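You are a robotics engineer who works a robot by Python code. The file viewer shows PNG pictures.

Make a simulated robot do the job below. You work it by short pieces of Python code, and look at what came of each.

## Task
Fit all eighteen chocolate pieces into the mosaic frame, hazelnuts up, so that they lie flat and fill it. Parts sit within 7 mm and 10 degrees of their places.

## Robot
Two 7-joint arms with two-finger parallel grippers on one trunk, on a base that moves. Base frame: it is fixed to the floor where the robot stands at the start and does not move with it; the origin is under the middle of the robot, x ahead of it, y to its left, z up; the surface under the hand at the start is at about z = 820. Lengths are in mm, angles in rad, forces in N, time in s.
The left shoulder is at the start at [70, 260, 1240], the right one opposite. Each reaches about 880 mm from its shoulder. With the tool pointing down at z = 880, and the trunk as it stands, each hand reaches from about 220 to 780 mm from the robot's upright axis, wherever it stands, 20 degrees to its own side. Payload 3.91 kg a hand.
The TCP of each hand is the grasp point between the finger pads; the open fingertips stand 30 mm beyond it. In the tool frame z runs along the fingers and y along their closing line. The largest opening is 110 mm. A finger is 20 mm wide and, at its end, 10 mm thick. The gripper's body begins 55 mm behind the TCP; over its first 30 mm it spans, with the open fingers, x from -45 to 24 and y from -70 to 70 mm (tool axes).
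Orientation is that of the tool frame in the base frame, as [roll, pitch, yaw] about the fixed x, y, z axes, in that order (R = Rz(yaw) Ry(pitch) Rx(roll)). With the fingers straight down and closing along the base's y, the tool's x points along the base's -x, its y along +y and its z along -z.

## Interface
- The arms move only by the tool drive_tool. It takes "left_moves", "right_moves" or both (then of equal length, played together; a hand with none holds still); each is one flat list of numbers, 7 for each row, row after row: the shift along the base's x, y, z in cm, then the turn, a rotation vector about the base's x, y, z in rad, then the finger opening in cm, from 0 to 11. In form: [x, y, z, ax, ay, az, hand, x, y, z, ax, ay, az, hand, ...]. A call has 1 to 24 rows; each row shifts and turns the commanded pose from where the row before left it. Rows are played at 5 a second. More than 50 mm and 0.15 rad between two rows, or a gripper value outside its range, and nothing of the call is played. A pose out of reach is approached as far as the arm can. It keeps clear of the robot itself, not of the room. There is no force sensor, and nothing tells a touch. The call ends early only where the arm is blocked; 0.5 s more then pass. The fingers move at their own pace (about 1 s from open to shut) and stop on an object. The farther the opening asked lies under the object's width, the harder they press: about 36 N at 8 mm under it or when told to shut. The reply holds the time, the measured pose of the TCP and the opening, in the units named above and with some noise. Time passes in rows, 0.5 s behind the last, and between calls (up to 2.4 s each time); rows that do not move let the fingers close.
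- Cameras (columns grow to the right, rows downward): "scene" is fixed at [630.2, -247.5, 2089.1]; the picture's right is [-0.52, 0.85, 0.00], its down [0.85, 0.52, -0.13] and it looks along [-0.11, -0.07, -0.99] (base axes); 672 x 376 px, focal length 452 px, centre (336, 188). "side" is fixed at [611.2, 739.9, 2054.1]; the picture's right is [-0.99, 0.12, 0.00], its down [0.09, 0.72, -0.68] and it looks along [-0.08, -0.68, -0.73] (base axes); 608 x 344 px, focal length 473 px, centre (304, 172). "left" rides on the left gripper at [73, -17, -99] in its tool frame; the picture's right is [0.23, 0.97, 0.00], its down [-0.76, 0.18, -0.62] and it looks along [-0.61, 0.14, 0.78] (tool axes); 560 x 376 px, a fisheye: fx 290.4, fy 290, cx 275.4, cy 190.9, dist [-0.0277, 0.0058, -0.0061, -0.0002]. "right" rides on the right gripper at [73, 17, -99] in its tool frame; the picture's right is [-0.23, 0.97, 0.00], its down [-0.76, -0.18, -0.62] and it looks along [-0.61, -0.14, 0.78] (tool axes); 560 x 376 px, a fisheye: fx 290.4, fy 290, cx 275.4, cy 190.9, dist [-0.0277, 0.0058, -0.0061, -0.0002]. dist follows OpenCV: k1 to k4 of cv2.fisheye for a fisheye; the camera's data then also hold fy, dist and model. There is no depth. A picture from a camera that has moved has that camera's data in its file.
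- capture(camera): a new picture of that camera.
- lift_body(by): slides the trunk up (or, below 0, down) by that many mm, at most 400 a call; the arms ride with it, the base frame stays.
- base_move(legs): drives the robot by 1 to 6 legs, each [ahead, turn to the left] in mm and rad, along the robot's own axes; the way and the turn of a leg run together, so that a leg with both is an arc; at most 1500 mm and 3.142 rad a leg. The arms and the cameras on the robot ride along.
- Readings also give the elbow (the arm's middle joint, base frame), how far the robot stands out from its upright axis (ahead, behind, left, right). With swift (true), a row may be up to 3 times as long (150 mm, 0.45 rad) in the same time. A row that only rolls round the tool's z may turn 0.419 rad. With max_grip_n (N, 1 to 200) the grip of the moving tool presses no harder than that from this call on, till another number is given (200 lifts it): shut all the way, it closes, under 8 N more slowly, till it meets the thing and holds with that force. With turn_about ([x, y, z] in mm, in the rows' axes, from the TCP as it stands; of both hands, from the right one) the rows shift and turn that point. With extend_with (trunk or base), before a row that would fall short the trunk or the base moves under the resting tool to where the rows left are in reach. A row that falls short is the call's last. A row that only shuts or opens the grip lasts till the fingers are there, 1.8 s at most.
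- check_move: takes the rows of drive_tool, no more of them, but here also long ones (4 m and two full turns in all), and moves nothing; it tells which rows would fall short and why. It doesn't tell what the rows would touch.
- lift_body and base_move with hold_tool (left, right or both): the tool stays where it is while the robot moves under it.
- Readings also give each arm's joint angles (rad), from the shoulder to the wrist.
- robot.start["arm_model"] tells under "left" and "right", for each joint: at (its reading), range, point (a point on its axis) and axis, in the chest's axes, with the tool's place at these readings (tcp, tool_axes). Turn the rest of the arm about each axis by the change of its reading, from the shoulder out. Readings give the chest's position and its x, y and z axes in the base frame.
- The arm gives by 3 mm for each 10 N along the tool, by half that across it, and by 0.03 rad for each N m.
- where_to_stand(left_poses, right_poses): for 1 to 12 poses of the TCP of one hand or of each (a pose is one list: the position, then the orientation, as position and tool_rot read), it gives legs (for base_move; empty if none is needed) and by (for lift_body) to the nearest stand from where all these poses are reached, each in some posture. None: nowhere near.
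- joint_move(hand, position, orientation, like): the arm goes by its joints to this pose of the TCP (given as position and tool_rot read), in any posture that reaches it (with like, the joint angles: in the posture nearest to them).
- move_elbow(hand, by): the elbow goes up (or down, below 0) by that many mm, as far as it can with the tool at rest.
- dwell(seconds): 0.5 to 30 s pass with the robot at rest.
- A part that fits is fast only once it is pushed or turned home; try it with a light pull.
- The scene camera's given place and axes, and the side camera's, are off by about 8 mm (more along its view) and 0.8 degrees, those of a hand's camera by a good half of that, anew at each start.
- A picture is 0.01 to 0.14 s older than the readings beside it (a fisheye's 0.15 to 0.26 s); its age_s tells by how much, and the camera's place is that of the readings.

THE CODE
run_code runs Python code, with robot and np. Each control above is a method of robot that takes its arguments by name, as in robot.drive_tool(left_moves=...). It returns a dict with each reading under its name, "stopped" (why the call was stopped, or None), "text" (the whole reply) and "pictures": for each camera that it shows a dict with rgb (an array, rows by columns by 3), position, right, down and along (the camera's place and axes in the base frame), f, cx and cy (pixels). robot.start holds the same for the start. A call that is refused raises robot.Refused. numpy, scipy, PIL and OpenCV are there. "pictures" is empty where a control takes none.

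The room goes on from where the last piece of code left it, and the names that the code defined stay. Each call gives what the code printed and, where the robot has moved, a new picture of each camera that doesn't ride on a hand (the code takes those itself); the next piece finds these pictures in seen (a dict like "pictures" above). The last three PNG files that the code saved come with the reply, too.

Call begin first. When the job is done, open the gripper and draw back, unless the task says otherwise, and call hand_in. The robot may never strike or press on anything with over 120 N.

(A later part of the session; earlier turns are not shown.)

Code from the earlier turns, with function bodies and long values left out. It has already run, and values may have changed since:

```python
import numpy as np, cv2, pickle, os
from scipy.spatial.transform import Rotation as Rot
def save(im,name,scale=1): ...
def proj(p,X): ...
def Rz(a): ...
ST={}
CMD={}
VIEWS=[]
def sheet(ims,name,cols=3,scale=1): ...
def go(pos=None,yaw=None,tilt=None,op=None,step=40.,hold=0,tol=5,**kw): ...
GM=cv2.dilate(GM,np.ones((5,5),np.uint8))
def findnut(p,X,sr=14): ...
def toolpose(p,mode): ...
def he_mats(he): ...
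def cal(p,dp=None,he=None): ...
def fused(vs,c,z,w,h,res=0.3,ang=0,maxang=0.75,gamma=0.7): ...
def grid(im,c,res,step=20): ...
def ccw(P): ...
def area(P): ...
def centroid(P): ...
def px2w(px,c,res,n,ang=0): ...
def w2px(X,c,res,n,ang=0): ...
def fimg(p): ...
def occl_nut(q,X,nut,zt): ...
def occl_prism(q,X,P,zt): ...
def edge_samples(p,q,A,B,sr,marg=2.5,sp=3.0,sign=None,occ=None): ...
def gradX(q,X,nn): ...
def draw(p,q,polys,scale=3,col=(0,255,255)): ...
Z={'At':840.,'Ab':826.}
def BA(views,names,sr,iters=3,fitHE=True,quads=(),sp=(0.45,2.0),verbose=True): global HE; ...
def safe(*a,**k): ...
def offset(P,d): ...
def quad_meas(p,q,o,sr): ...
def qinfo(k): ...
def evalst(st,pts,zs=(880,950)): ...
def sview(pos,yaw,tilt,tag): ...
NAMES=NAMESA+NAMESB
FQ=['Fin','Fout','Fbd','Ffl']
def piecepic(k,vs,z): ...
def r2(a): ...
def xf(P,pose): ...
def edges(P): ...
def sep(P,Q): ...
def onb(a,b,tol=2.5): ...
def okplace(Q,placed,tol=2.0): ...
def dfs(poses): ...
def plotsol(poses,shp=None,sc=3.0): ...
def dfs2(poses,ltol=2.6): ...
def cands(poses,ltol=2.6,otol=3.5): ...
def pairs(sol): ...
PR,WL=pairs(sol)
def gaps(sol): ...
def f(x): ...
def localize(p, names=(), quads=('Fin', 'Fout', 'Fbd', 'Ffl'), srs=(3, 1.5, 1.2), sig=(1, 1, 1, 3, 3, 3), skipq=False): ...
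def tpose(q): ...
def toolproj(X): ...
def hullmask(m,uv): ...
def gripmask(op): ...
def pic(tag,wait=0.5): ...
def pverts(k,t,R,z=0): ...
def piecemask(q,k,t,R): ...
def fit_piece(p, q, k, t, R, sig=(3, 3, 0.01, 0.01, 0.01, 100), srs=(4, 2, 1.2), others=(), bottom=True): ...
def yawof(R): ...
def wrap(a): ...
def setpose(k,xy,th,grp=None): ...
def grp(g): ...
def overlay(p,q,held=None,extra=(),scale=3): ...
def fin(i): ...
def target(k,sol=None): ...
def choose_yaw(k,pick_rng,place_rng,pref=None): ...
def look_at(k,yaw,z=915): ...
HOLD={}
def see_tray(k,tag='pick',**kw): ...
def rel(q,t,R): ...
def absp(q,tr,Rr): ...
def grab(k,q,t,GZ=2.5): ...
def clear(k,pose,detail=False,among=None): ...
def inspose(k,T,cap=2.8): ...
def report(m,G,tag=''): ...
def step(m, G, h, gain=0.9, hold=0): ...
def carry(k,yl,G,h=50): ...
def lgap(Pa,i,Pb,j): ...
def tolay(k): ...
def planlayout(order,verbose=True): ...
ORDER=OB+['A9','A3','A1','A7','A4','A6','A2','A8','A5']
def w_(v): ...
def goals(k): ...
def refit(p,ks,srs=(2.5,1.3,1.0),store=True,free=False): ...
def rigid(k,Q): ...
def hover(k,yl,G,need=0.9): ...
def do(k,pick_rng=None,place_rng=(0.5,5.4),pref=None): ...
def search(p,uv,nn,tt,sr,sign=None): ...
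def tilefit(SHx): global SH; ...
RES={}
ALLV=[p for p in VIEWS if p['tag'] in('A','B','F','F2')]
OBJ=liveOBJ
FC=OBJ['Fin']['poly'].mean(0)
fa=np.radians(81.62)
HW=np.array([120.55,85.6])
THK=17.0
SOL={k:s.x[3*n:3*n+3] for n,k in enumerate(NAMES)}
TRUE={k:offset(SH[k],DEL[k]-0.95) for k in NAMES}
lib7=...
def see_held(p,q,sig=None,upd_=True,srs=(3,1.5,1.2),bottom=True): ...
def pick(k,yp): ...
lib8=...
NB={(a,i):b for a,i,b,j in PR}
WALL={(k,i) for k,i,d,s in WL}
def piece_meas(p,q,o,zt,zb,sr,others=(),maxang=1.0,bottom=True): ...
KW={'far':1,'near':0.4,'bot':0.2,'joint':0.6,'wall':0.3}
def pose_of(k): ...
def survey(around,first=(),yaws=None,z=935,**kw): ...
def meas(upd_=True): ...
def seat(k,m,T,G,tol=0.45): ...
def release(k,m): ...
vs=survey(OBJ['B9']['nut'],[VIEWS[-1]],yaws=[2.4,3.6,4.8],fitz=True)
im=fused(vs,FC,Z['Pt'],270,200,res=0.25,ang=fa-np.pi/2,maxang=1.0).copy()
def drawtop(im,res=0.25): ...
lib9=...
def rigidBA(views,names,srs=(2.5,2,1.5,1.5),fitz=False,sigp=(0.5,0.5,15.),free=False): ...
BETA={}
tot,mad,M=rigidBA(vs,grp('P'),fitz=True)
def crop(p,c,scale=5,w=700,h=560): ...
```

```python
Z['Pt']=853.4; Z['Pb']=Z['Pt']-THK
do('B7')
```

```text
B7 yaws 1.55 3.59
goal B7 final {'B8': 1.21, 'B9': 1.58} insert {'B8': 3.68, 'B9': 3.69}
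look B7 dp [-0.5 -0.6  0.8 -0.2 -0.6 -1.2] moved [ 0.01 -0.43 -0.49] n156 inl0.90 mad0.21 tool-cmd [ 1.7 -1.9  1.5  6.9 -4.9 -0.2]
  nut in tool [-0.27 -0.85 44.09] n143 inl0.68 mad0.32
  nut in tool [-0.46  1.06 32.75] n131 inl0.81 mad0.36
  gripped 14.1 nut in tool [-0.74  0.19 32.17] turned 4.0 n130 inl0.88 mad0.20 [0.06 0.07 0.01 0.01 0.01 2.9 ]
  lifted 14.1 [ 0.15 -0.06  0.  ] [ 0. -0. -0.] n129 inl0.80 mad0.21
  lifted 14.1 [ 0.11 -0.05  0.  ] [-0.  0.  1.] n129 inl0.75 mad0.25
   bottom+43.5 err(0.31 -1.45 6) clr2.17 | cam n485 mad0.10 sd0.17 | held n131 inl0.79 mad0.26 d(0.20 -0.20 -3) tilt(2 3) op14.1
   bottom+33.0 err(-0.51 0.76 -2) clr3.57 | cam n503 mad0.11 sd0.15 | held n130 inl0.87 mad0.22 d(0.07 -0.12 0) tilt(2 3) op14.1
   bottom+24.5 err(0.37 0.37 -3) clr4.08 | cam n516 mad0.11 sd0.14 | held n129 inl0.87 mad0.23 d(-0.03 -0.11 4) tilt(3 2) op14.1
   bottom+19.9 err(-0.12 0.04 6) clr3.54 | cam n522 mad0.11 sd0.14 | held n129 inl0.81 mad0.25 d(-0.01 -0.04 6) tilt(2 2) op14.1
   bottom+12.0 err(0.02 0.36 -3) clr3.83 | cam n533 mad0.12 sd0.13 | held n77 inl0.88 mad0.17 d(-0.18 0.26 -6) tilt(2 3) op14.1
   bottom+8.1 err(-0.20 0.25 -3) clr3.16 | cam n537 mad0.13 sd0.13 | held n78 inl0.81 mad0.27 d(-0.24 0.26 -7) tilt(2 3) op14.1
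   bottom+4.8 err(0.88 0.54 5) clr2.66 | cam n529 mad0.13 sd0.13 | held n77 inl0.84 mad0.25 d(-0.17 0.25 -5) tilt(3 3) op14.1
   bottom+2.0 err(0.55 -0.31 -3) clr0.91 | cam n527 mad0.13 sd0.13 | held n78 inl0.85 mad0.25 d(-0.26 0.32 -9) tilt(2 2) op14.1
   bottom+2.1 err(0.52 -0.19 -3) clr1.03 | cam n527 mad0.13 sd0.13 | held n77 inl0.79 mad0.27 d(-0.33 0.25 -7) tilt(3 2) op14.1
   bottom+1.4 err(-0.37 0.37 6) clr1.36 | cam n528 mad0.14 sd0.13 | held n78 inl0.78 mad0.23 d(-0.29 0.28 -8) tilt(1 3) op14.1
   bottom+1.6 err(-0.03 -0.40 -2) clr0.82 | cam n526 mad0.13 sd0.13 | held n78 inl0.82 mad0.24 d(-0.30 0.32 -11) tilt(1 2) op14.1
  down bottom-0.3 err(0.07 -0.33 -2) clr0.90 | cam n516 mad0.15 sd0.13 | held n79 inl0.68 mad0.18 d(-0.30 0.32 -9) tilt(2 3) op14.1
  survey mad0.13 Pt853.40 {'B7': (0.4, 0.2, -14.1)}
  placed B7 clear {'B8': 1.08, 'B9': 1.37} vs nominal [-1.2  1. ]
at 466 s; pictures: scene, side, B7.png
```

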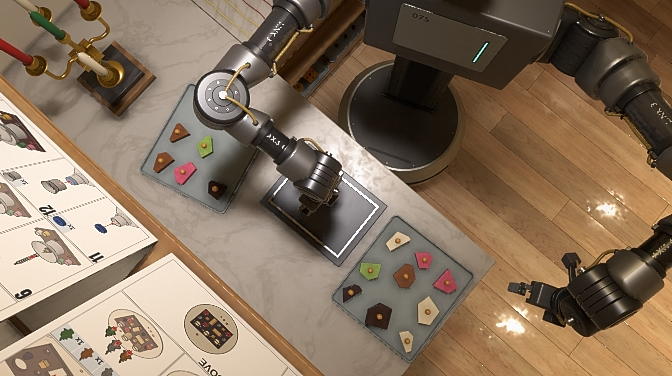

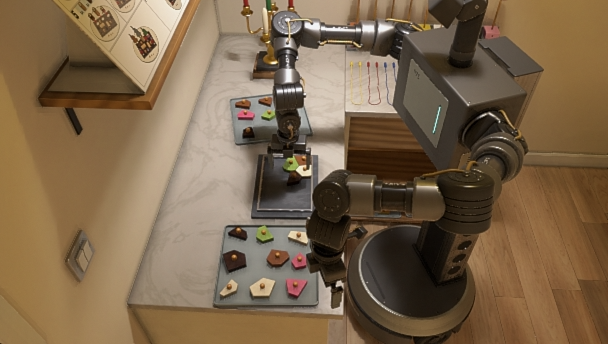

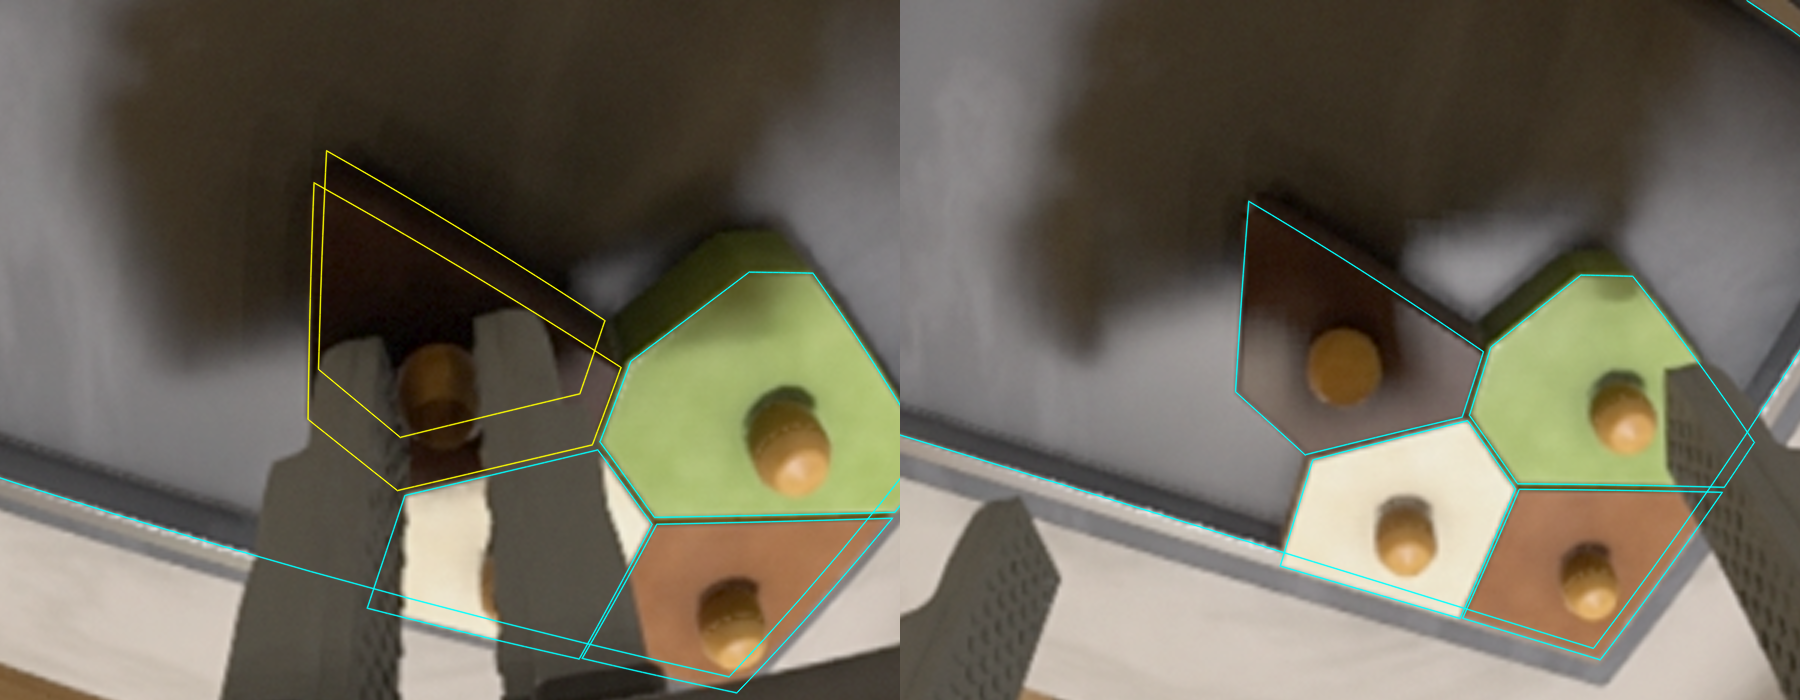

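```python
def report(m,G,tag=''):
    k=HOLD['k']; e=m['pose']-G; e[2]=wrap(e[2])*1000; i=m['i']; p=m['p']
    print('  %s h%.1f e(%.1f %.1f %.0f) clr%.1f cam%.2f held%.2f(%.1f %.1f %.0f)'%(tag,m['t'][2]-Z['Pt'],*e,clear(k,m['pose']).min(),p['fit'][1],i['inl'],*i['dt'][:2],i['dr'][2]))
do('B3'); do('B5')
```

```text
B3 yaws 2.8 4.56
goal B3 final {'+S': 0.65, 'B7': 1.32, 'B9': 3.06} insert {'+S': 3.14, 'B7': 3.13}
look B3 dp [ 0.6 -0.3  0.1  0.2  0.9  2.5] moved [ -0.07  -0.4  -27.62] n148 inl0.59 mad0.49 tool-cmd [ 2.3 -0.5  2.7  4.3 -0.8 -2. ]
  nut in tool [-0.39 -0.44 42.89] n160 inl0.72 mad0.25
  nut in tool [ 0.75 -0.83 33.03] n143 inl0.69 mad0.25
  gripped 13.8 nut in tool [-0.34  0.08 33.43] turned 28.7 n117 inl0.66 mad0.32 [0.11 0.09 0.01 0.01 0.01 4.81]
  lifted 13.8 [ 0.23 -0.14 -0.  ] [ 0. -0.  2.] n117 inl0.92 mad0.17
  lifted 13.8 [ 0.14 -0.08 -0.  ] [ 0. -0.  1.] n117 inl0.93 mad0.10
   h43.2 e(0.5 -1.6 4) clr1.7 cam0.14 held0.85(-0.2 -0.0 -1)
   h30.9 e(-0.7 0.3 4) clr2.3 cam0.14 held0.86(-0.1 -0.0 0)
   h25.7 e(-0.1 -0.6 -5) clr2.9 cam0.15 held0.97(-0.2 0.1 4)
   h20.0 e(0.8 0.4 -5) clr2.7 cam0.14 held0.86(-0.2 0.1 1)
   h13.6 e(-0.1 0.1 4) clr2.9 cam0.15 held0.82(-0.3 0.2 1)
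   h7.6 e(0.4 0.8 4) clr2.8 cam0.17 held0.87(-0.5 0.3 1)
   h4.2 e(1.3 2.0 -3) clr2.2 cam0.16 held0.72(-0.5 0.3 -2)
   h3.2 e(0.8 1.3 -2) clr1.2 cam0.15 held0.76(-0.4 0.2 5)
   h1.8 e(0.6 0.1 -2) clr0.9 cam0.18 held0.73(-0.3 0.2 8)
   h0.6 e(-0.3 0.4 6) clr0.4 cam0.16 held0.73(-0.5 0.2 3)
  down h0.3 e(-0.1 0.6 7) clr0.4 cam0.18 held0.73(-0.5 0.3 -1)
  survey mad0.15 Pt853.40 {'B3': (0.4, 0.9, -9.3)}
  placed B3 clear {'+S': 0.6, 'B7': 1.79, 'B9': 4.37} vs nominal [1.1 0.2]
B5 yaws 3.05 2.25
goal B5 final {'B3': 1.15, 'B7': 2.15} insert {'B3': 3.66, 'B7': 3.68}
look B5 dp [-0.6 -0.3 -0.3 -1.5  2.4 -0.5] moved [ 0.36  0.25 -0.74] n134 inl0.83 mad0.23 tool-cmd [1.  1.3 0.8 3.1 0.1 0.9]
  nut in tool [-0.03 -0.85 43.2 ] n136 inl0.69 mad0.32
  nut in tool [-0.13  0.05 32.55] n124 inl0.75 mad0.37
  gripped 14.2 nut in tool [-0.44 -0.14 32.76] turned 12.6 n118 inl0.75 mad0.33 [0.09 0.06 0.01 0.01 0.01 4.2 ]
  lifted 14.2 [ 0.16  0.1  -0.  ] [-0.  0. 18.] n119 inl1.00 mad0.17
  lifted 14.2 [ 0.12  0.03 -0.  ] [-0.  0.  6.] n119 inl0.99 mad0.14
   h43.7 e(1.6 -0.1 9) clr3.3 cam0.21 held0.89(0.2 -0.1 -0)
   h31.4 e(1.0 -1.4 0) clr2.2 cam0.23 held0.98(0.2 -0.2 0)
   h25.4 e(-0.6 0.6 -0) clr3.4 cam0.25 held0.97(0.1 -0.2 0)
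   h19.5 e(-0.5 -0.8 -0) clr2.9 cam0.24 held0.95(0.1 -0.2 0)
   h12.8 e(0.7 -0.4 -0) clr3.2 cam0.22 held0.71(0.5 -0.1 12)
   h8.4 e(0.4 -0.4 0) clr2.9 cam0.24 held0.99(0.6 0.0 8)
   h3.6 e(0.3 -0.1 -0) clr2.4 cam0.25 held0.99(0.4 -0.0 7)
   h2.8 e(0.5 0.4 -0) clr1.7 cam0.24 held1.00(0.3 -0.1 7)
   h1.5 e(0.7 0.5 0) clr2.1 cam0.24 held0.96(0.2 -0.1 7)
   h2.2 e(0.1 0.1 0) clr1.3 cam0.25 held0.98(0.3 -0.1 7)
  down h-0.1 e(0.3 0.2 0) clr1.5 cam0.24 held0.96(-0.0 -0.2 5)
  survey mad0.15 Pt853.40 {'B5': (-0.9, -0.3, 6.2)}
  placed B5 clear {'B3': 0.7, 'B7': 2.14} vs nominal [-0.8  0.5]
at 558 s; pictures: scene, side, B3.png, B5.png
```

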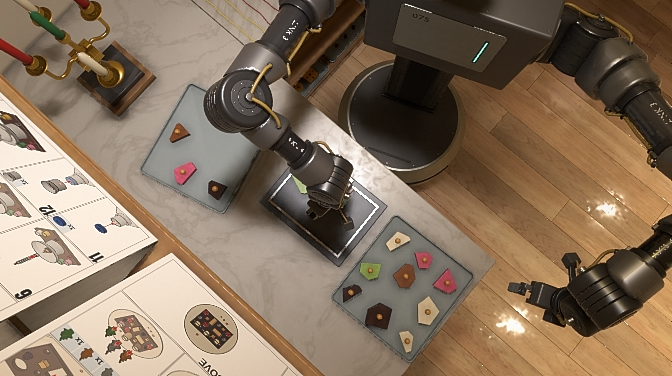

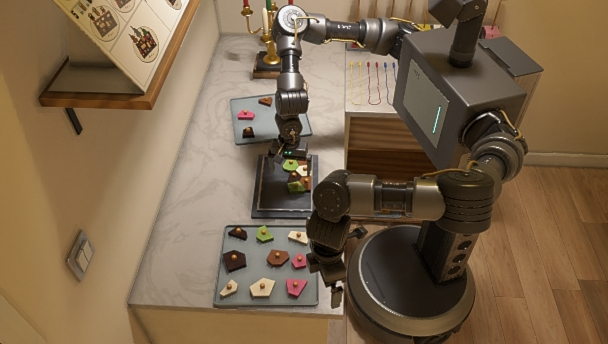

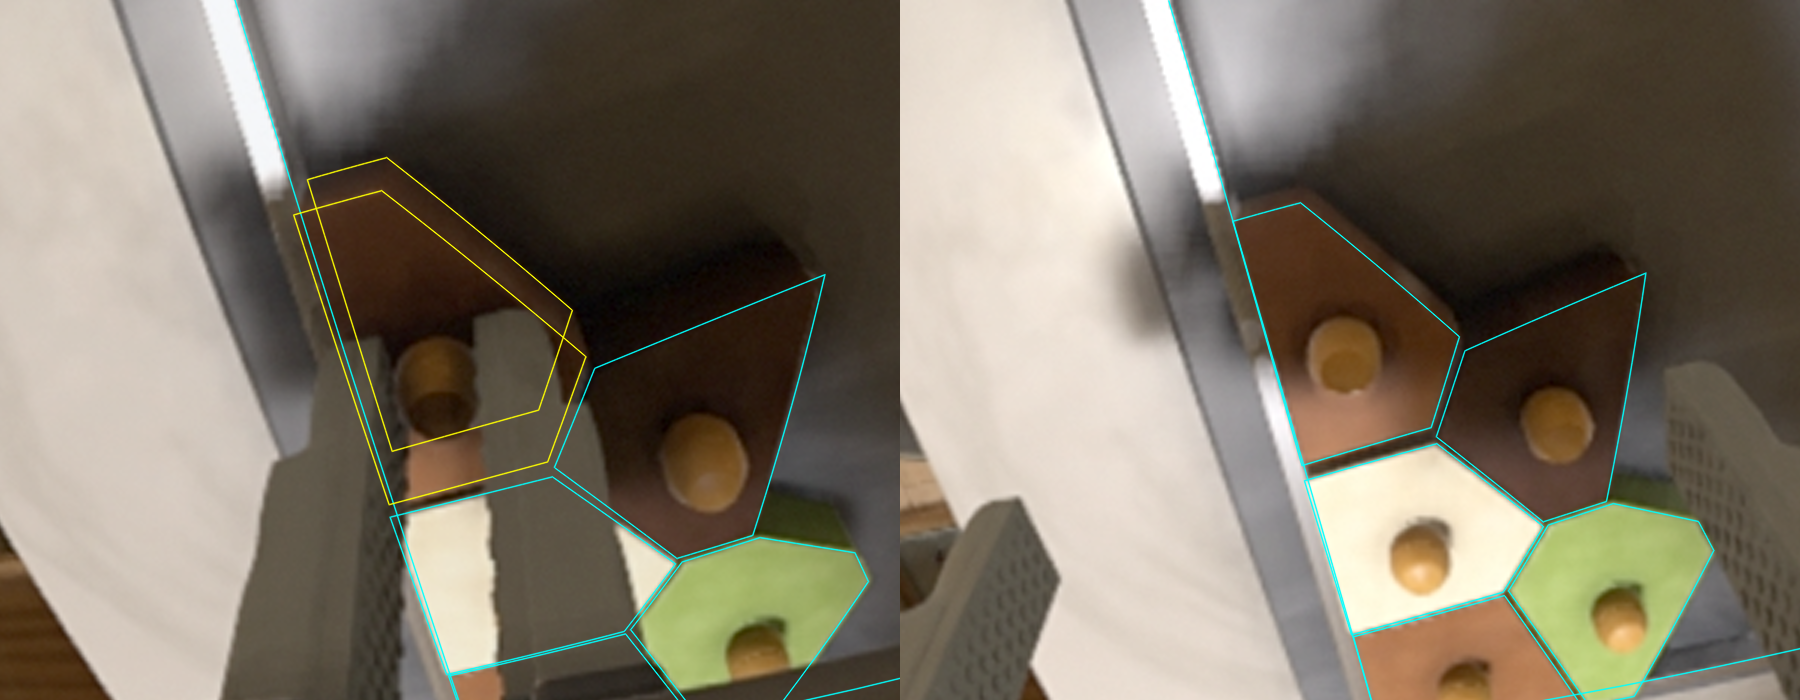

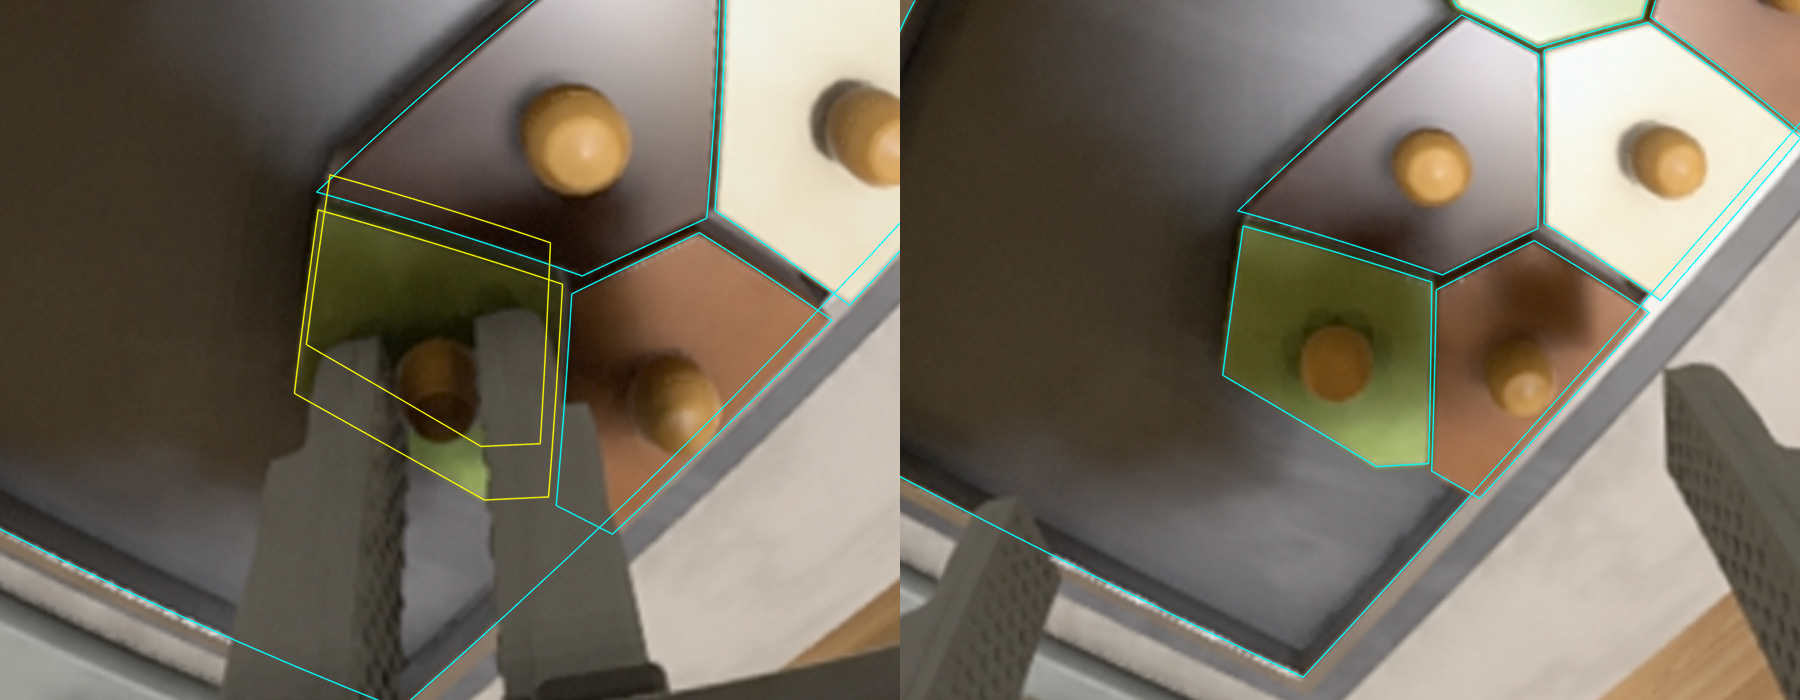

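```python
planlayout(ORDER)
do('B2'); do('B1'); planlayout(ORDER);
```

```text
4.72 {'B2': 2.6, 'B1': 2.6, 'B6': 2.1, 'A9': 2.3, 'A3': 1.6, 'A1': 2.6, 'A7': 2.5, 'A4': 2.6, 'A6': 2.6, 'A2': 2.0, 'A8': 1.7, 'A5': 2.2} max shift 2.32 minfinal 1.12
B2 yaws 3.8 5.17
goal B2 final {'B5': 4.09, 'B7': 1.12, 'B8': 1.16} insert {'B7': 3.64, 'B8': 3.64}
look B2 dp [0. 0. 0. 0. 0. 0.] moved [-0.02  0.12  0.35] n57 inl0.93 mad0.05 tool-cmd [ 3.3 -2.3  1.6  4.7 -1.1 -0.8]
  nut in tool [-0.83  0.61 42.68] n132 inl0.87 mad0.12
  nut in tool [-0.69  0.4  33.81] n128 inl0.86 mad0.14
  gripped 14.0 nut in tool [-1.02 -0.37 34.11] turned -0.9 n111 inl0.76 mad0.19 [0.12 0.07 0.01 0.01 0.01 3.99]
  lifted 14.0 [ 0.36  0.24 -0.  ] [-0. -0. -1.] n112 inl0.95 mad0.09
  lifted 14.0 [ 0.18  0.12 -0.  ] [-0. -0. -2.] n112 inl0.94 mad0.08
   h43.1 e(2.0 -1.2 5) clr3.8 cam0.25 held0.90(0.1 0.1 -1)
   h32.9 e(0.2 0.6 5) clr3.5 cam0.28 held0.91(0.1 0.1 0)
   h25.5 e(-0.1 -0.5 -4) clr3.1 cam0.28 held0.90(0.0 0.1 1)
   h19.5 e(0.4 -0.2 -4) clr3.6 cam0.29 held0.92(-0.0 0.1 -3)
   h12.9 e(0.4 -0.5 4) clr3.5 cam0.26 held0.83(-0.1 0.1 -2)
   h8.0 e(-0.8 -0.3 5) clr2.3 cam0.27 held0.88(-0.1 0.1 -1)
   h4.7 e(0.6 0.2 -4) clr2.5 cam0.27 held0.90(-0.1 0.1 1)
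   h1.9 e(0.2 0.6 -5) clr1.0 cam0.27 held0.94(-0.1 0.1 -1)
   h1.6 e(0.9 -0.1 4) clr1.6 cam0.27 held0.92(-0.1 0.2 -1)
   h1.6 e(0.9 -0.2 4) clr1.5 cam0.27 held0.91(-0.1 0.2 -2)
   h1.2 e(-0.3 0.3 -5) clr0.6 cam0.26 held0.92(-0.1 0.2 -2)
  down h-0.2 e(0.4 -0.5 -5) clr0.9 cam0.29 held0.92(-0.1 0.2 -3)
  survey mad0.14 Pt853.40 {'B2': (0.1, 0.4, 1.5), 'B5': (-0.2, -0.2, -10.7), 'B7': (-0.4, -0.2, 9.0)}
  placed B2 clear {'B5': 4.87, 'B7': 1.73, 'B8': 1.38} vs nominal [-0.5  1.1]
B1 yaws 4.75 3.79
goal B1 final {'B2': 1.14, 'B8': 3.27} insert {'B2': 3.65, 'B8': 4.3}
look B1 dp [0. 0. 0. 0. 0. 0.] moved [-1.02  0.35 -4.85] n152 inl0.82 mad0.28 tool-cmd [ 1.8 -3.3 -0.4  2.1 -1.6  2.1]
Traceback (most recent call last):
  File "code48", line 3, in <module>
    do('B2'); do('B1'); planlayout(ORDER);
              ~~^^^^^^
  File "code35", line 19, in grab
    p,q,t,R,i=see_tray(k); tr,Rr=rel(q,t,R); print('  nut in tool',tr.round(2),fin(i))
              ~~~~~~~~^^^
  File "code35", line 5, in see_tray
    q=localize(p,oth,()) if oth else cal(p)
      ~~~~~~~~^^^^^^^^^^
  File "code32", line 22, in localize
    X,uv,nn,g=[np.concatenate([r[a] for r in M]) for a in ('X','uv','nn','g')]
               ~~~~~~~~~~~~~~^^^^^^^^^^^^^^^^^^^
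ValueError: need at least one array to concatenate
at 615 s; pictures: scene, side, B2.png
```

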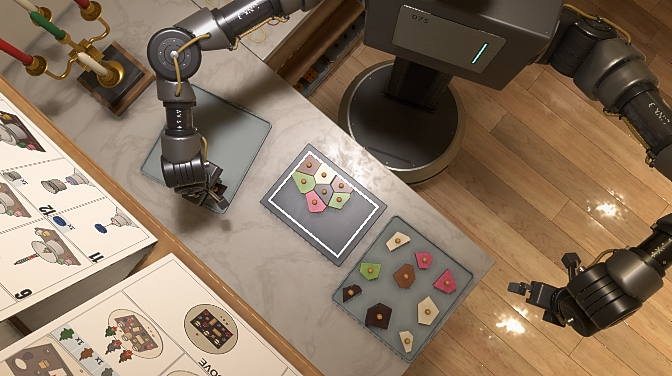

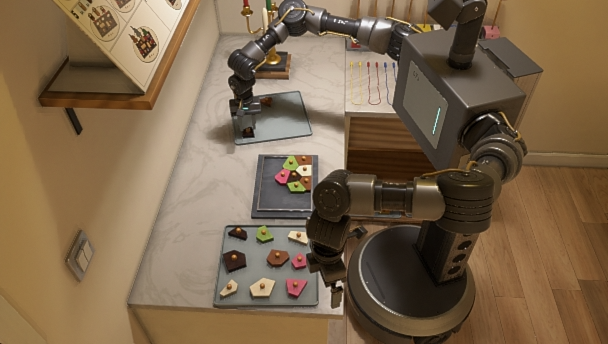

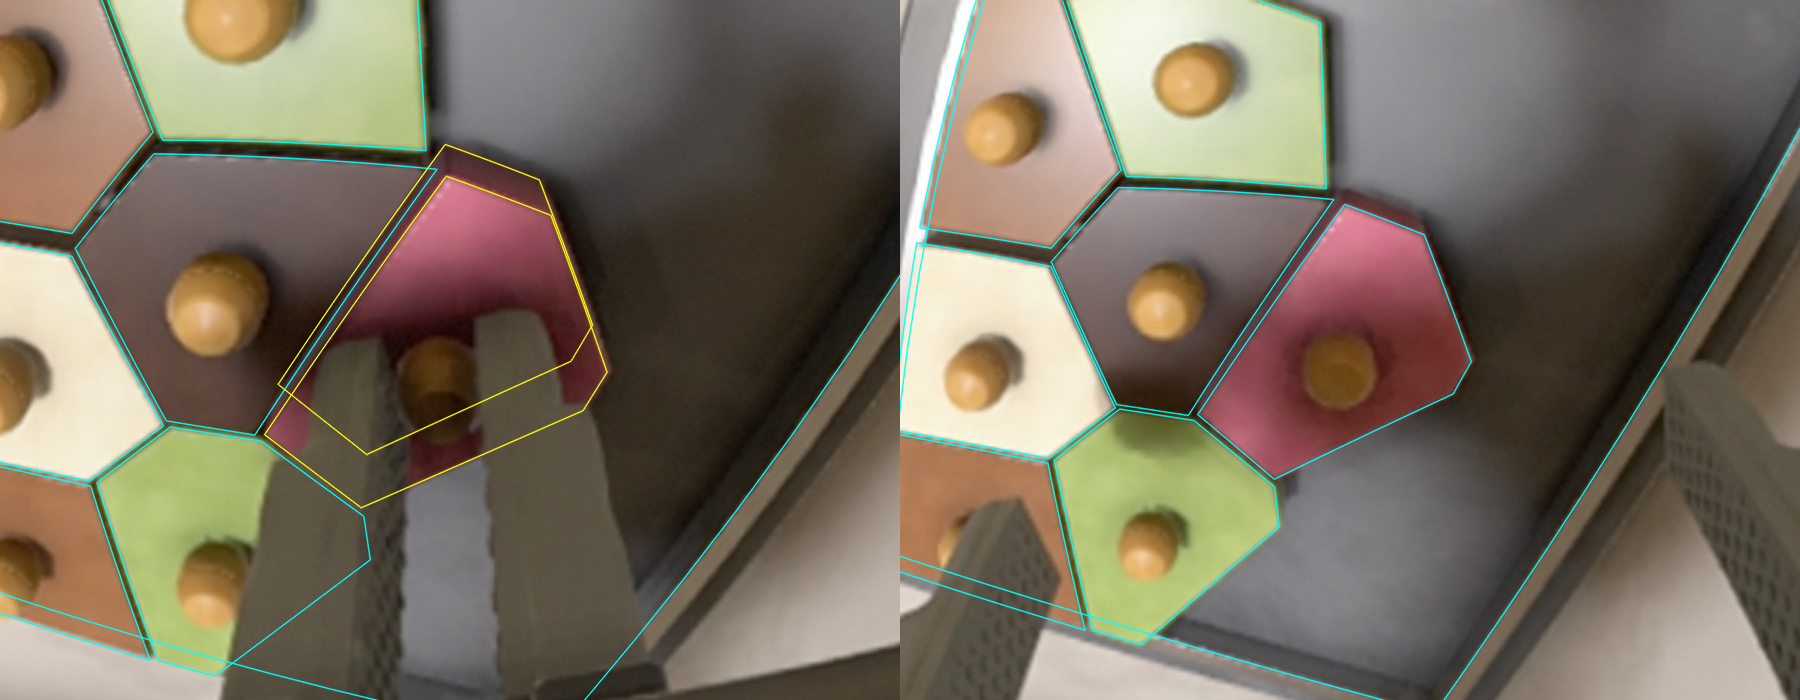

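```python
lib10=r'''
_loc0=globals().get('_loc0',localize)
def localize(p,*a,**k):
    try: return _loc0(p,*a,**k)
    except ValueError:
        p['dp']=np.zeros(6); p['fit']=(0,9,np.full(6,9.)); return cal(p)
def see_tray(k,tag='pick',z=None):
    o=OBJ[k]; g=o['grp']; p=pic(tag); oth=[u for u in grp(g) if u!=k]
    if g=='P': p['inframe']=[OBJ[u] for u in grp('P')]
    q=localize(p,oth,FQ if g=='P' else (),sig=(.6,.6,.6,2.2,2.2,2.2))
    zt=Z[g+'t'] if z is None else q['tool'][0][2]-z
    t,R,i=fit_piece(p,q,k,np.r_[o['nut'],zt],Rz(o['th']),sig=(3,3,0.01 if z is not None else min(0.15,p['fit'][2][2]*0.5),.01,.01,100),others=[OBJ[u] for u in oth],bottom=g!='P',srs=(4,2,1.2) if g!='P' else (1.5,1.2))
    return p,q,t,R,i
def grab(k,q,t,GZ=2.5):
    o=OBJ[k]; g=o['grp']; zt=Z[g+'t']; zs=[]
    for n,z in enumerate((30+GZ+10,30+GZ)):
        e=t-q['tool'][0]; dz=z+e[2]
        if n==1: dz=-10+0.6*(dz+10)
        go(CMD['p']+np.r_[0.8*e[:2],dz],step=20)
        p,q,t,R,i=see_tray(k); tr,Rr=rel(q,t,R); print('  nut in tool',tr.round(2),fin(i))
    if np.abs(tr[:2]).max()>3 or not 31<tr[2]<35: raise RuntimeError('not centred')
    z1=tr[2]; go(op=0,max_grip_n=12); p,q,t,R,i=see_tray(k,'held'); tr,Rr=rel(q,t,R)
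    zz=(z1+tr[2])/2; t,R,i=fit_piece(p,q,k,absp(q,tr+(zz-tr[2])*np.array([-.6,-.13,1]),Rr)[0],R,sig=(1,1,.01,.01,.01,40),srs=(2,1.2),bottom=g!='P'); tr,Rr=rel(q,t,R)
    print('  gripped',ST['o'],'nut in tool',tr.round(2),fin(i))
    HOLD.clear(); HOLD.update(k=k,tr=tr,Rr=Rr,tr0=tr.copy(),Rr0=Rr.copy(),g=g)
    return p,q,t,R
'''
open('lib10.py','w').write(lib10); exec(lib10)
do('B1'); planlayout(ORDER);
```

```text
B1 yaws 4.75 3.79
goal B1 final {'B2': 1.14, 'B8': 3.27} insert {'B2': 3.65, 'B8': 4.3}
look B1 dp [0. 0. 0. 0. 0. 0.] moved [1.44 0.05 2.86] n150 inl0.83 mad0.18 tool-cmd [ 2.9 -2.8  1.4  0.7 -1.1  2.9]
  nut in tool [-0.48  0.96 42.85] n149 inl0.82 mad0.26
  nut in tool [-0.89  0.42 32.82] n133 inl0.76 mad0.27
  gripped 14.0 nut in tool [-0.34 -0.51 32.17] n120 inl0.69 mad0.30
  lifted 14.0 [ 0.04  0.4  -0.  ] [-0.  0. 10.] n120 inl0.64 mad0.47
  lifted 14.0 [0.02 0.12 0.  ] [-0.  0.  6.] n119 inl0.68 mad0.44
   h43.1 e(0.7 -2.7 7) clr4.2 cam0.20 held0.93(0.2 0.3 -0)
   h31.5 e(1.1 0.0 -2) clr4.4 cam0.21 held0.93(0.2 0.3 -2)
   h25.4 e(-0.2 0.5 -1) clr3.2 cam0.19 held0.81(0.1 0.2 -2)
   h19.9 e(-0.0 0.5 -1) clr3.2 cam0.18 held0.82(0.0 0.1 -3)
   h12.6 e(-0.3 -0.3 -1) clr3.7 cam0.16 held0.81(-0.1 -0.1 1)
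   h7.8 e(0.6 -0.5 -3) clr3.9 cam0.16 held0.74(-0.0 -0.3 6)
   h4.9 e(-0.2 -0.3 2) clr2.1 cam0.17 held0.78(-0.1 -0.4 5)
   h2.1 e(0.2 0.1 -2) clr1.2 cam0.15 held0.65(-0.2 -0.4 -1)
  down h-0.2 e(0.5 0.2 -2) clr1.4 cam0.16 held0.47(0.2 -0.4 20)
  survey mad0.15 Pt853.40 {'B1': (0.8, 0.0, -0.9), 'B7': (-0.5, -0.2, -2.3), 'B9': (-0.1, -0.3, 0.3)}
  placed B1 clear {'B2': 1.76, 'B8': 4.45} vs nominal [ 2.4 -1.3]
9.51 {'B6': 1.7, 'A9': 2.6, 'A3': 1.5, 'A1': 2.6, 'A7': 2.5, 'A4': 2.6, 'A6': 2.6, 'A2': 2.0, 'A8': 1.2, 'A5': 1.9} max shift 2.12 minfinal 0.85
at 648 s; pictures: scene, side, B1.png
```

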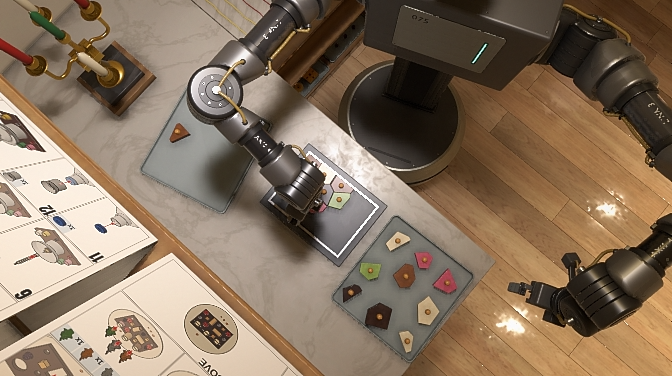

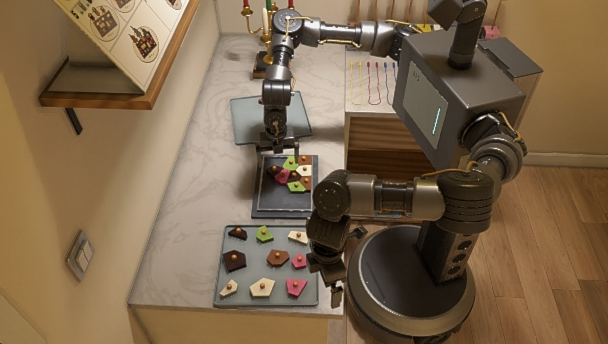

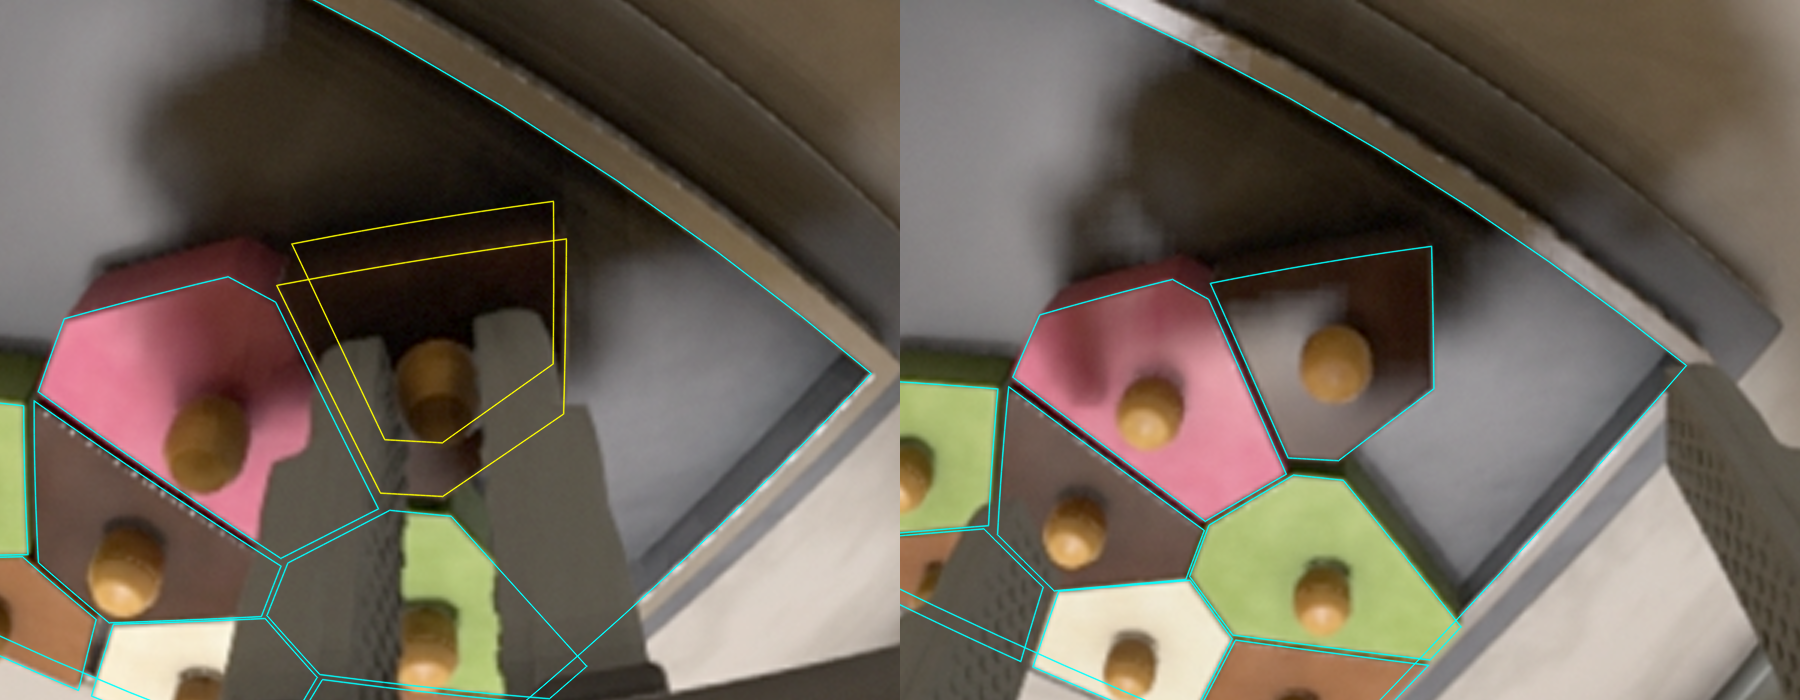

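```python
lib11=r'''
NH=np.array([3.,6,9,12,14.5,16.5,18]); NR=np.array([6.8,7.5,7.5,6.8,5.4,3.6,1.0])
_ph=np.linspace(0,2*np.pi,48,endpoint=False)
def nut_meas(p,q,c,zt,sr,maxang=0.9):
    cam=q['position']
    if np.arctan2(np.linalg.norm(c-cam[:2]),cam[2]-zt)>maxang: return None
    L=np.concatenate([np.c_[r*np.cos(_ph),r*np.sin(_ph),np.full(48,h)] for h,r in zip(NH,NR)]); X=L+np.r_[c,zt]; U=proj(q,X)
    a=np.linspace(0,2*np.pi,24,endpoint=False); nn=np.c_[np.cos(a),np.sin(a)]; j=(U@nn.T).argmax(0); uv=U[j]; ui=np.round(uv).astype(int)
    ok=(ui[:,0]>6)&(ui[:,0]<553)&(ui[:,1]>6)&(ui[:,1]<369)&(j//48>0)
    ok[ok]=p.get('mask',GM)[ui[ok,1],ui[ok,0]]==0
    if ok.sum()<8: return None
    j,nn,uv=j[ok],nn[ok],uv[ok]; t,g=search(p,uv,nn,np.c_[-nn[:,1],nn[:,0]]*0.6,sr)
    return dict(X=X[j],L=L[j],ring=j//48,uv=uv+nn*t[:,None],nn=nn,g=g,t=t,kind='nut')
'''
open('lib11.py','w').write(lib11); exec(lib11)
OLD={k:centroid((RES[1.0]['OBJ'][k]['poly']+RES[2.0]['OBJ'][k]['poly'])/2) for k in NAMES}
for it,sr in enumerate((3,2,2,1.5)):
    A_=[];b_=[];w_l=[];own=[];Gs=[]
    for p in ALLV:
        if p['tag'] not in 'AB': continue
        q=cal(p)
        for k in NAMES:
            if k[0]!=p['tag'] or p['id'] in OBJ[k].get('skip',()): continue
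            r=nut_meas(p,q,OLD[k],Z[k[0]+'t'],sr)
            if r is None: continue
            u0,g=gradX(q,r['X'],r['nn']); rad=r['L'][:,:2]/np.linalg.norm(r['L'][:,:2],axis=1,keepdims=True)
            J=np.zeros((len(g),14)); J[np.arange(len(g)),r['ring']]=(g[:,:2]*rad).sum(1); J[np.arange(len(g)),7+r['ring']]=g[:,2]
            A_.append(J); b_.append(r['t']); w_l.append(np.clip((r['g']-3)/12,0,1)/(1+(r['t']/(0.4*sr))**2)); own+=[k]*len(g); Gs.append(g[:,:2])
    A_,b_,w_l,Gs=map(np.concatenate,(A_,b_,w_l,Gs)); own=np.array(own)
    d=np.linalg.solve(A_.T@(A_*w_l[:,None])+np.diag([5]*7+[50]*7),A_.T@(w_l*b_)); NR=NR+d[:7]; NH=NH+d[7:]
    print(np.median(np.abs(b_[w_l>0])),NR.round(1),NH.round(1))
print({k:np.linalg.lstsq(Gs[own==k]*np.sqrt(w_l[own==k])[:,None],b_[own==k]*np.sqrt(w_l[own==k]),rcond=None)[0].round(2).tolist() for k in NAMES})
src=open('lib9.py').read()
src=src.replace("r.update(p=p,k=k); M.append(r)\n            for k in FQ","r.update(p=p,k=k); M.append(r)\n                r=nut_meas(p,q,OBJ[k]['nut'],Z['Pt']+tot[k][3],sr)\n                if r is not None: r.update(p=p,k=k); M.append(r)\n            for k in FQ")
src=src.replace("""                if k:
                    P=OBJ""","""                if r['kind']=='nut':
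                    X=r['L']+np.r_[OBJ[k]['nut'],Z['Pt']+tot[k][3]]; X[:,:2]-=r['L'][:,2:]*tot[k][4:6]/1000; d=np.zeros((len(X),2))
                elif k:
                    P=OBJ""")
src=src.replace("                if r['kind']=='joint':","                if r['kind']=='nut': J[:,10:12]=-g[:,:2]*r['L'][:,2:]/1000\n                if r['kind']=='joint':")
open('lib9.py','w').write(src); exec(src); KW['nut']=1.0
vs=[]
for pos,yaw in [([570,-380,935],1.6),([550,-380,935],2.6),([520,-370,935],3.6),([540,-350,935],4.6),([560,-400,935],5.5),([540,-360,935],4.0)]:
    safe(pos,yaw,0,110); vs.append(pic('P'))
tot,mad,M=rigidBA(vs,grp('P'),fitz=True,sigp=(1,1,30)); print(mad,Z['Pt'],{k:v[:3].round(1).tolist() for k,v in tot.items()})
for u in grp('P'): print(u,clear(u,pose_of(u),True),(tolay(u)-SOL[u])[:2].round(1),round(wrap(tolay(u)[2]-SOL[u][2])*1000))
planlayout(ORDER)
im=fused(vs,FC,Z['Pt'],270,200,res=0.2,ang=fa-np.pi/2,maxang=1.0).copy(); save(drawtop(im,0.2),'top.png')
```

```text
0.3181023970246315 [6.8 7.5 7.4 6.7 5.2 3.5 1. ] [ 3.   5.9  9.  11.9 14.5 16.5 18. ]
0.29227858036756516 [6.8 7.5 7.4 6.7 5.2 3.5 1. ] [ 3.   5.7  9.1 11.8 14.6 16.4 18. ]
0.2862549312412739 [6.8 7.5 7.4 6.8 5.2 3.4 1. ] [ 3.   5.6  9.2 11.7 14.6 16.4 18. ]
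0.27957579120993614 [6.8 7.5 7.4 6.8 5.1 3.4 1. ] [ 3.   5.5  9.2 11.7 14.6 16.4 18. ]
{'A1': [0.26, -0.04], 'A2': [0.02, -0.06], 'A3': [0.09, 0.16], 'A4': [0.12, -0.02], 'A5': [0.18, -0.03], 'A6': [0.17, -0.04], 'A7': [0.04, -0.13], 'A8': [0.06, -0.04], 'A9': [0.21, -0.01], 'B1': [0.11, -0.04], 'B2': [0.07, 0.04], 'B3': [0.14, -0.14], 'B4': [0.1, -0.09], 'B5': [0.04, -0.01], 'B6': [0.05, -0.18], 'B7': [0.11, -0.21], 'B8': [0.09, -0.1], 'B9': [0.01, 0.02]}
0.18102934996289233 853.258807955852 {'B1': [0.0, 0.2, 21.4], 'B2': [-0.2, 0.2, -0.9], 'B3': [0.1, 0.1, 6.5], 'B4': [-0.0, 0.1, 1.8], 'B5': [0.1, -0.0, 1.3], 'B7': [0.4, 0.4, -1.0], 'B8': [-0.1, -0.3, -4.9], 'B9': [-0.2, 0.1, 3.0]}
B1 {'B2': 1.42, 'B8': 4.53} [ 2.6 -1.3] 11
B2 {'B1': 1.42, 'B5': 4.64, 'B7': 1.86, 'B8': 1.47} [-0.4  1.3] -13
B3 {'+S': 0.41, 'B5': 0.58, 'B7': 1.71, 'B9': 4.16} [1.  0.5] 6
B4 {'-L': 0.04, '+S': 0.79, 'B8': 1.59, 'B9': 0.99} [-0.8  0.1] 2
B5 {'B2': 4.64, 'B3': 0.58, 'B7': 2.07} [-0.9  0.6] 1
B7 {'B2': 1.86, 'B3': 1.71, 'B5': 2.07, 'B8': 1.12, 'B9': 1.01} [-1.4  1.7] -3
B8 {'-L': 0.49, 'B1': 4.53, 'B2': 1.47, 'B4': 1.59, 'B7': 1.12, 'B9': 1.13} [-0.4  0.6] 2
B9 {'+S': 0.16, 'B3': 4.16, 'B4': 0.99, 'B7': 1.01, 'B8': 1.13} [-1.6  0.5] 5
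8.96 {'B6': 1.8, 'A9': 2.6, 'A3': 1.7, 'A1': 2.6, 'A7': 2.5, 'A4': 2.6, 'A6': 2.6, 'A2': 2.0, 'A8': 1.2, 'A5': 2.0} max shift 2.16 minfinal 0.88
at 664 s; pictures: scene, side, top.png
```

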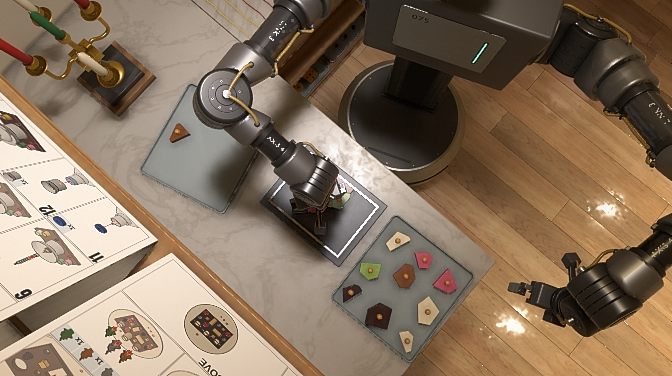

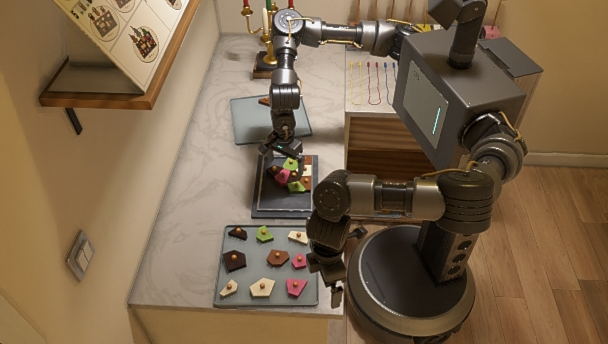

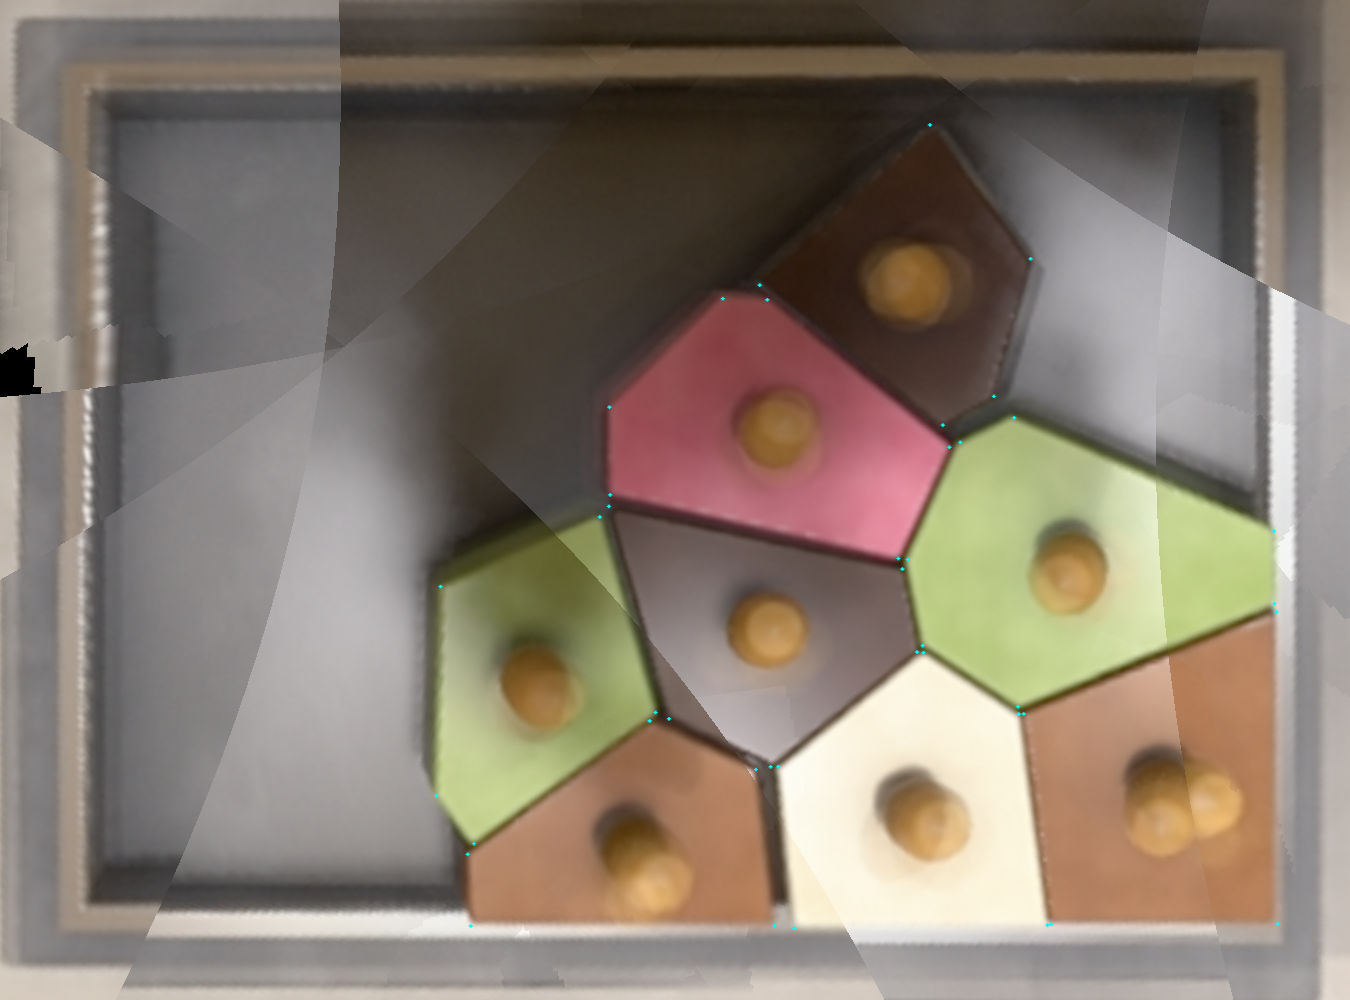

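```python
Z['Pt']=853.25; Z['Pb']=Z['Pt']-THK
src=open('lib7.py').read().replace("HOLD['tr']=HOLD['tr']+np.array([-0.18,-0.04,0.3])","pass"); open('lib7.py','w').write(src); exec(src)
OVR={}
def goals(k):
    if k in OVR: T=w_(OVR[k]); G=inspose(k,T,2.4)
    else: F,I,_=planlayout(ORDER,False); T=w_(F[k]); G=inspose(k,w_(I[k]),2.4)
    print('goal',k,'final',clear(k,T,True),'insert',clear(k,G,True)); return T,G
OVR['B6']=SOL['B6']+[4.5,0.0,0]
do('B6')
```

```text
B6 yaws 2.8 1.67
goal B6 final {'-S': 0.88, 'B1': 2.07, 'B2': 2.9} insert {'-S': 1.89, 'B1': 2.55, 'B2': 1.91}
OFF [-4.5  4.   0.5] [ 0.002  0.005 -0.004] clock: 671.9
left_position: [494.5, 179.3, 1099.8]
left_tool_rot: [3.141, -0.001, -2.955]
left_opening: 110.1
left_joint angles: [2.159, 0.674, -2.215, 1.511, -1.351, 0.463, 2.313]
left_elbow: [259.4, 223.7, 1391.4]
right_position: [564.5, -604.0, 934.5]
right_tool_rot: [3.141, -0.005, -0.338]
right_opening: 35.8
right_joint angles: [1.805, 0.915, -2.066, 1.845, -1.234, 0.051, -0.141]
right_elbow: [423.9, -778.7, 1278.7]
right joints allow a turn about the tool's z of: [3.142, -2.967]
trunk travel left (down, up): [-743.0, 197.0]
robot x, y, heading: [12.0, -305.9, 0.189]
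stands out: [618.0, 284.0, 560.0, 624.0]
chest position: [12.5, -306.0, 1233.0]
chest axes: [[0.9826, 0.1856, -0.0002], [-0.1856, 0.9826, 0.0002], [0.0002, -0.0001, 1.0]]
Traceback (most recent call last):
  File "code51", line 10, in <module>
    do('B6')
    ~~^^^^^^
  File "code13", line 20, in go
    print('OFF',e,w,r['text']); resync((y0+CMD['yaw'])/2); raise Short()
                                                           ^^^^^^^^^^^^^
Short
at 672 s; pictures: scene, side
```

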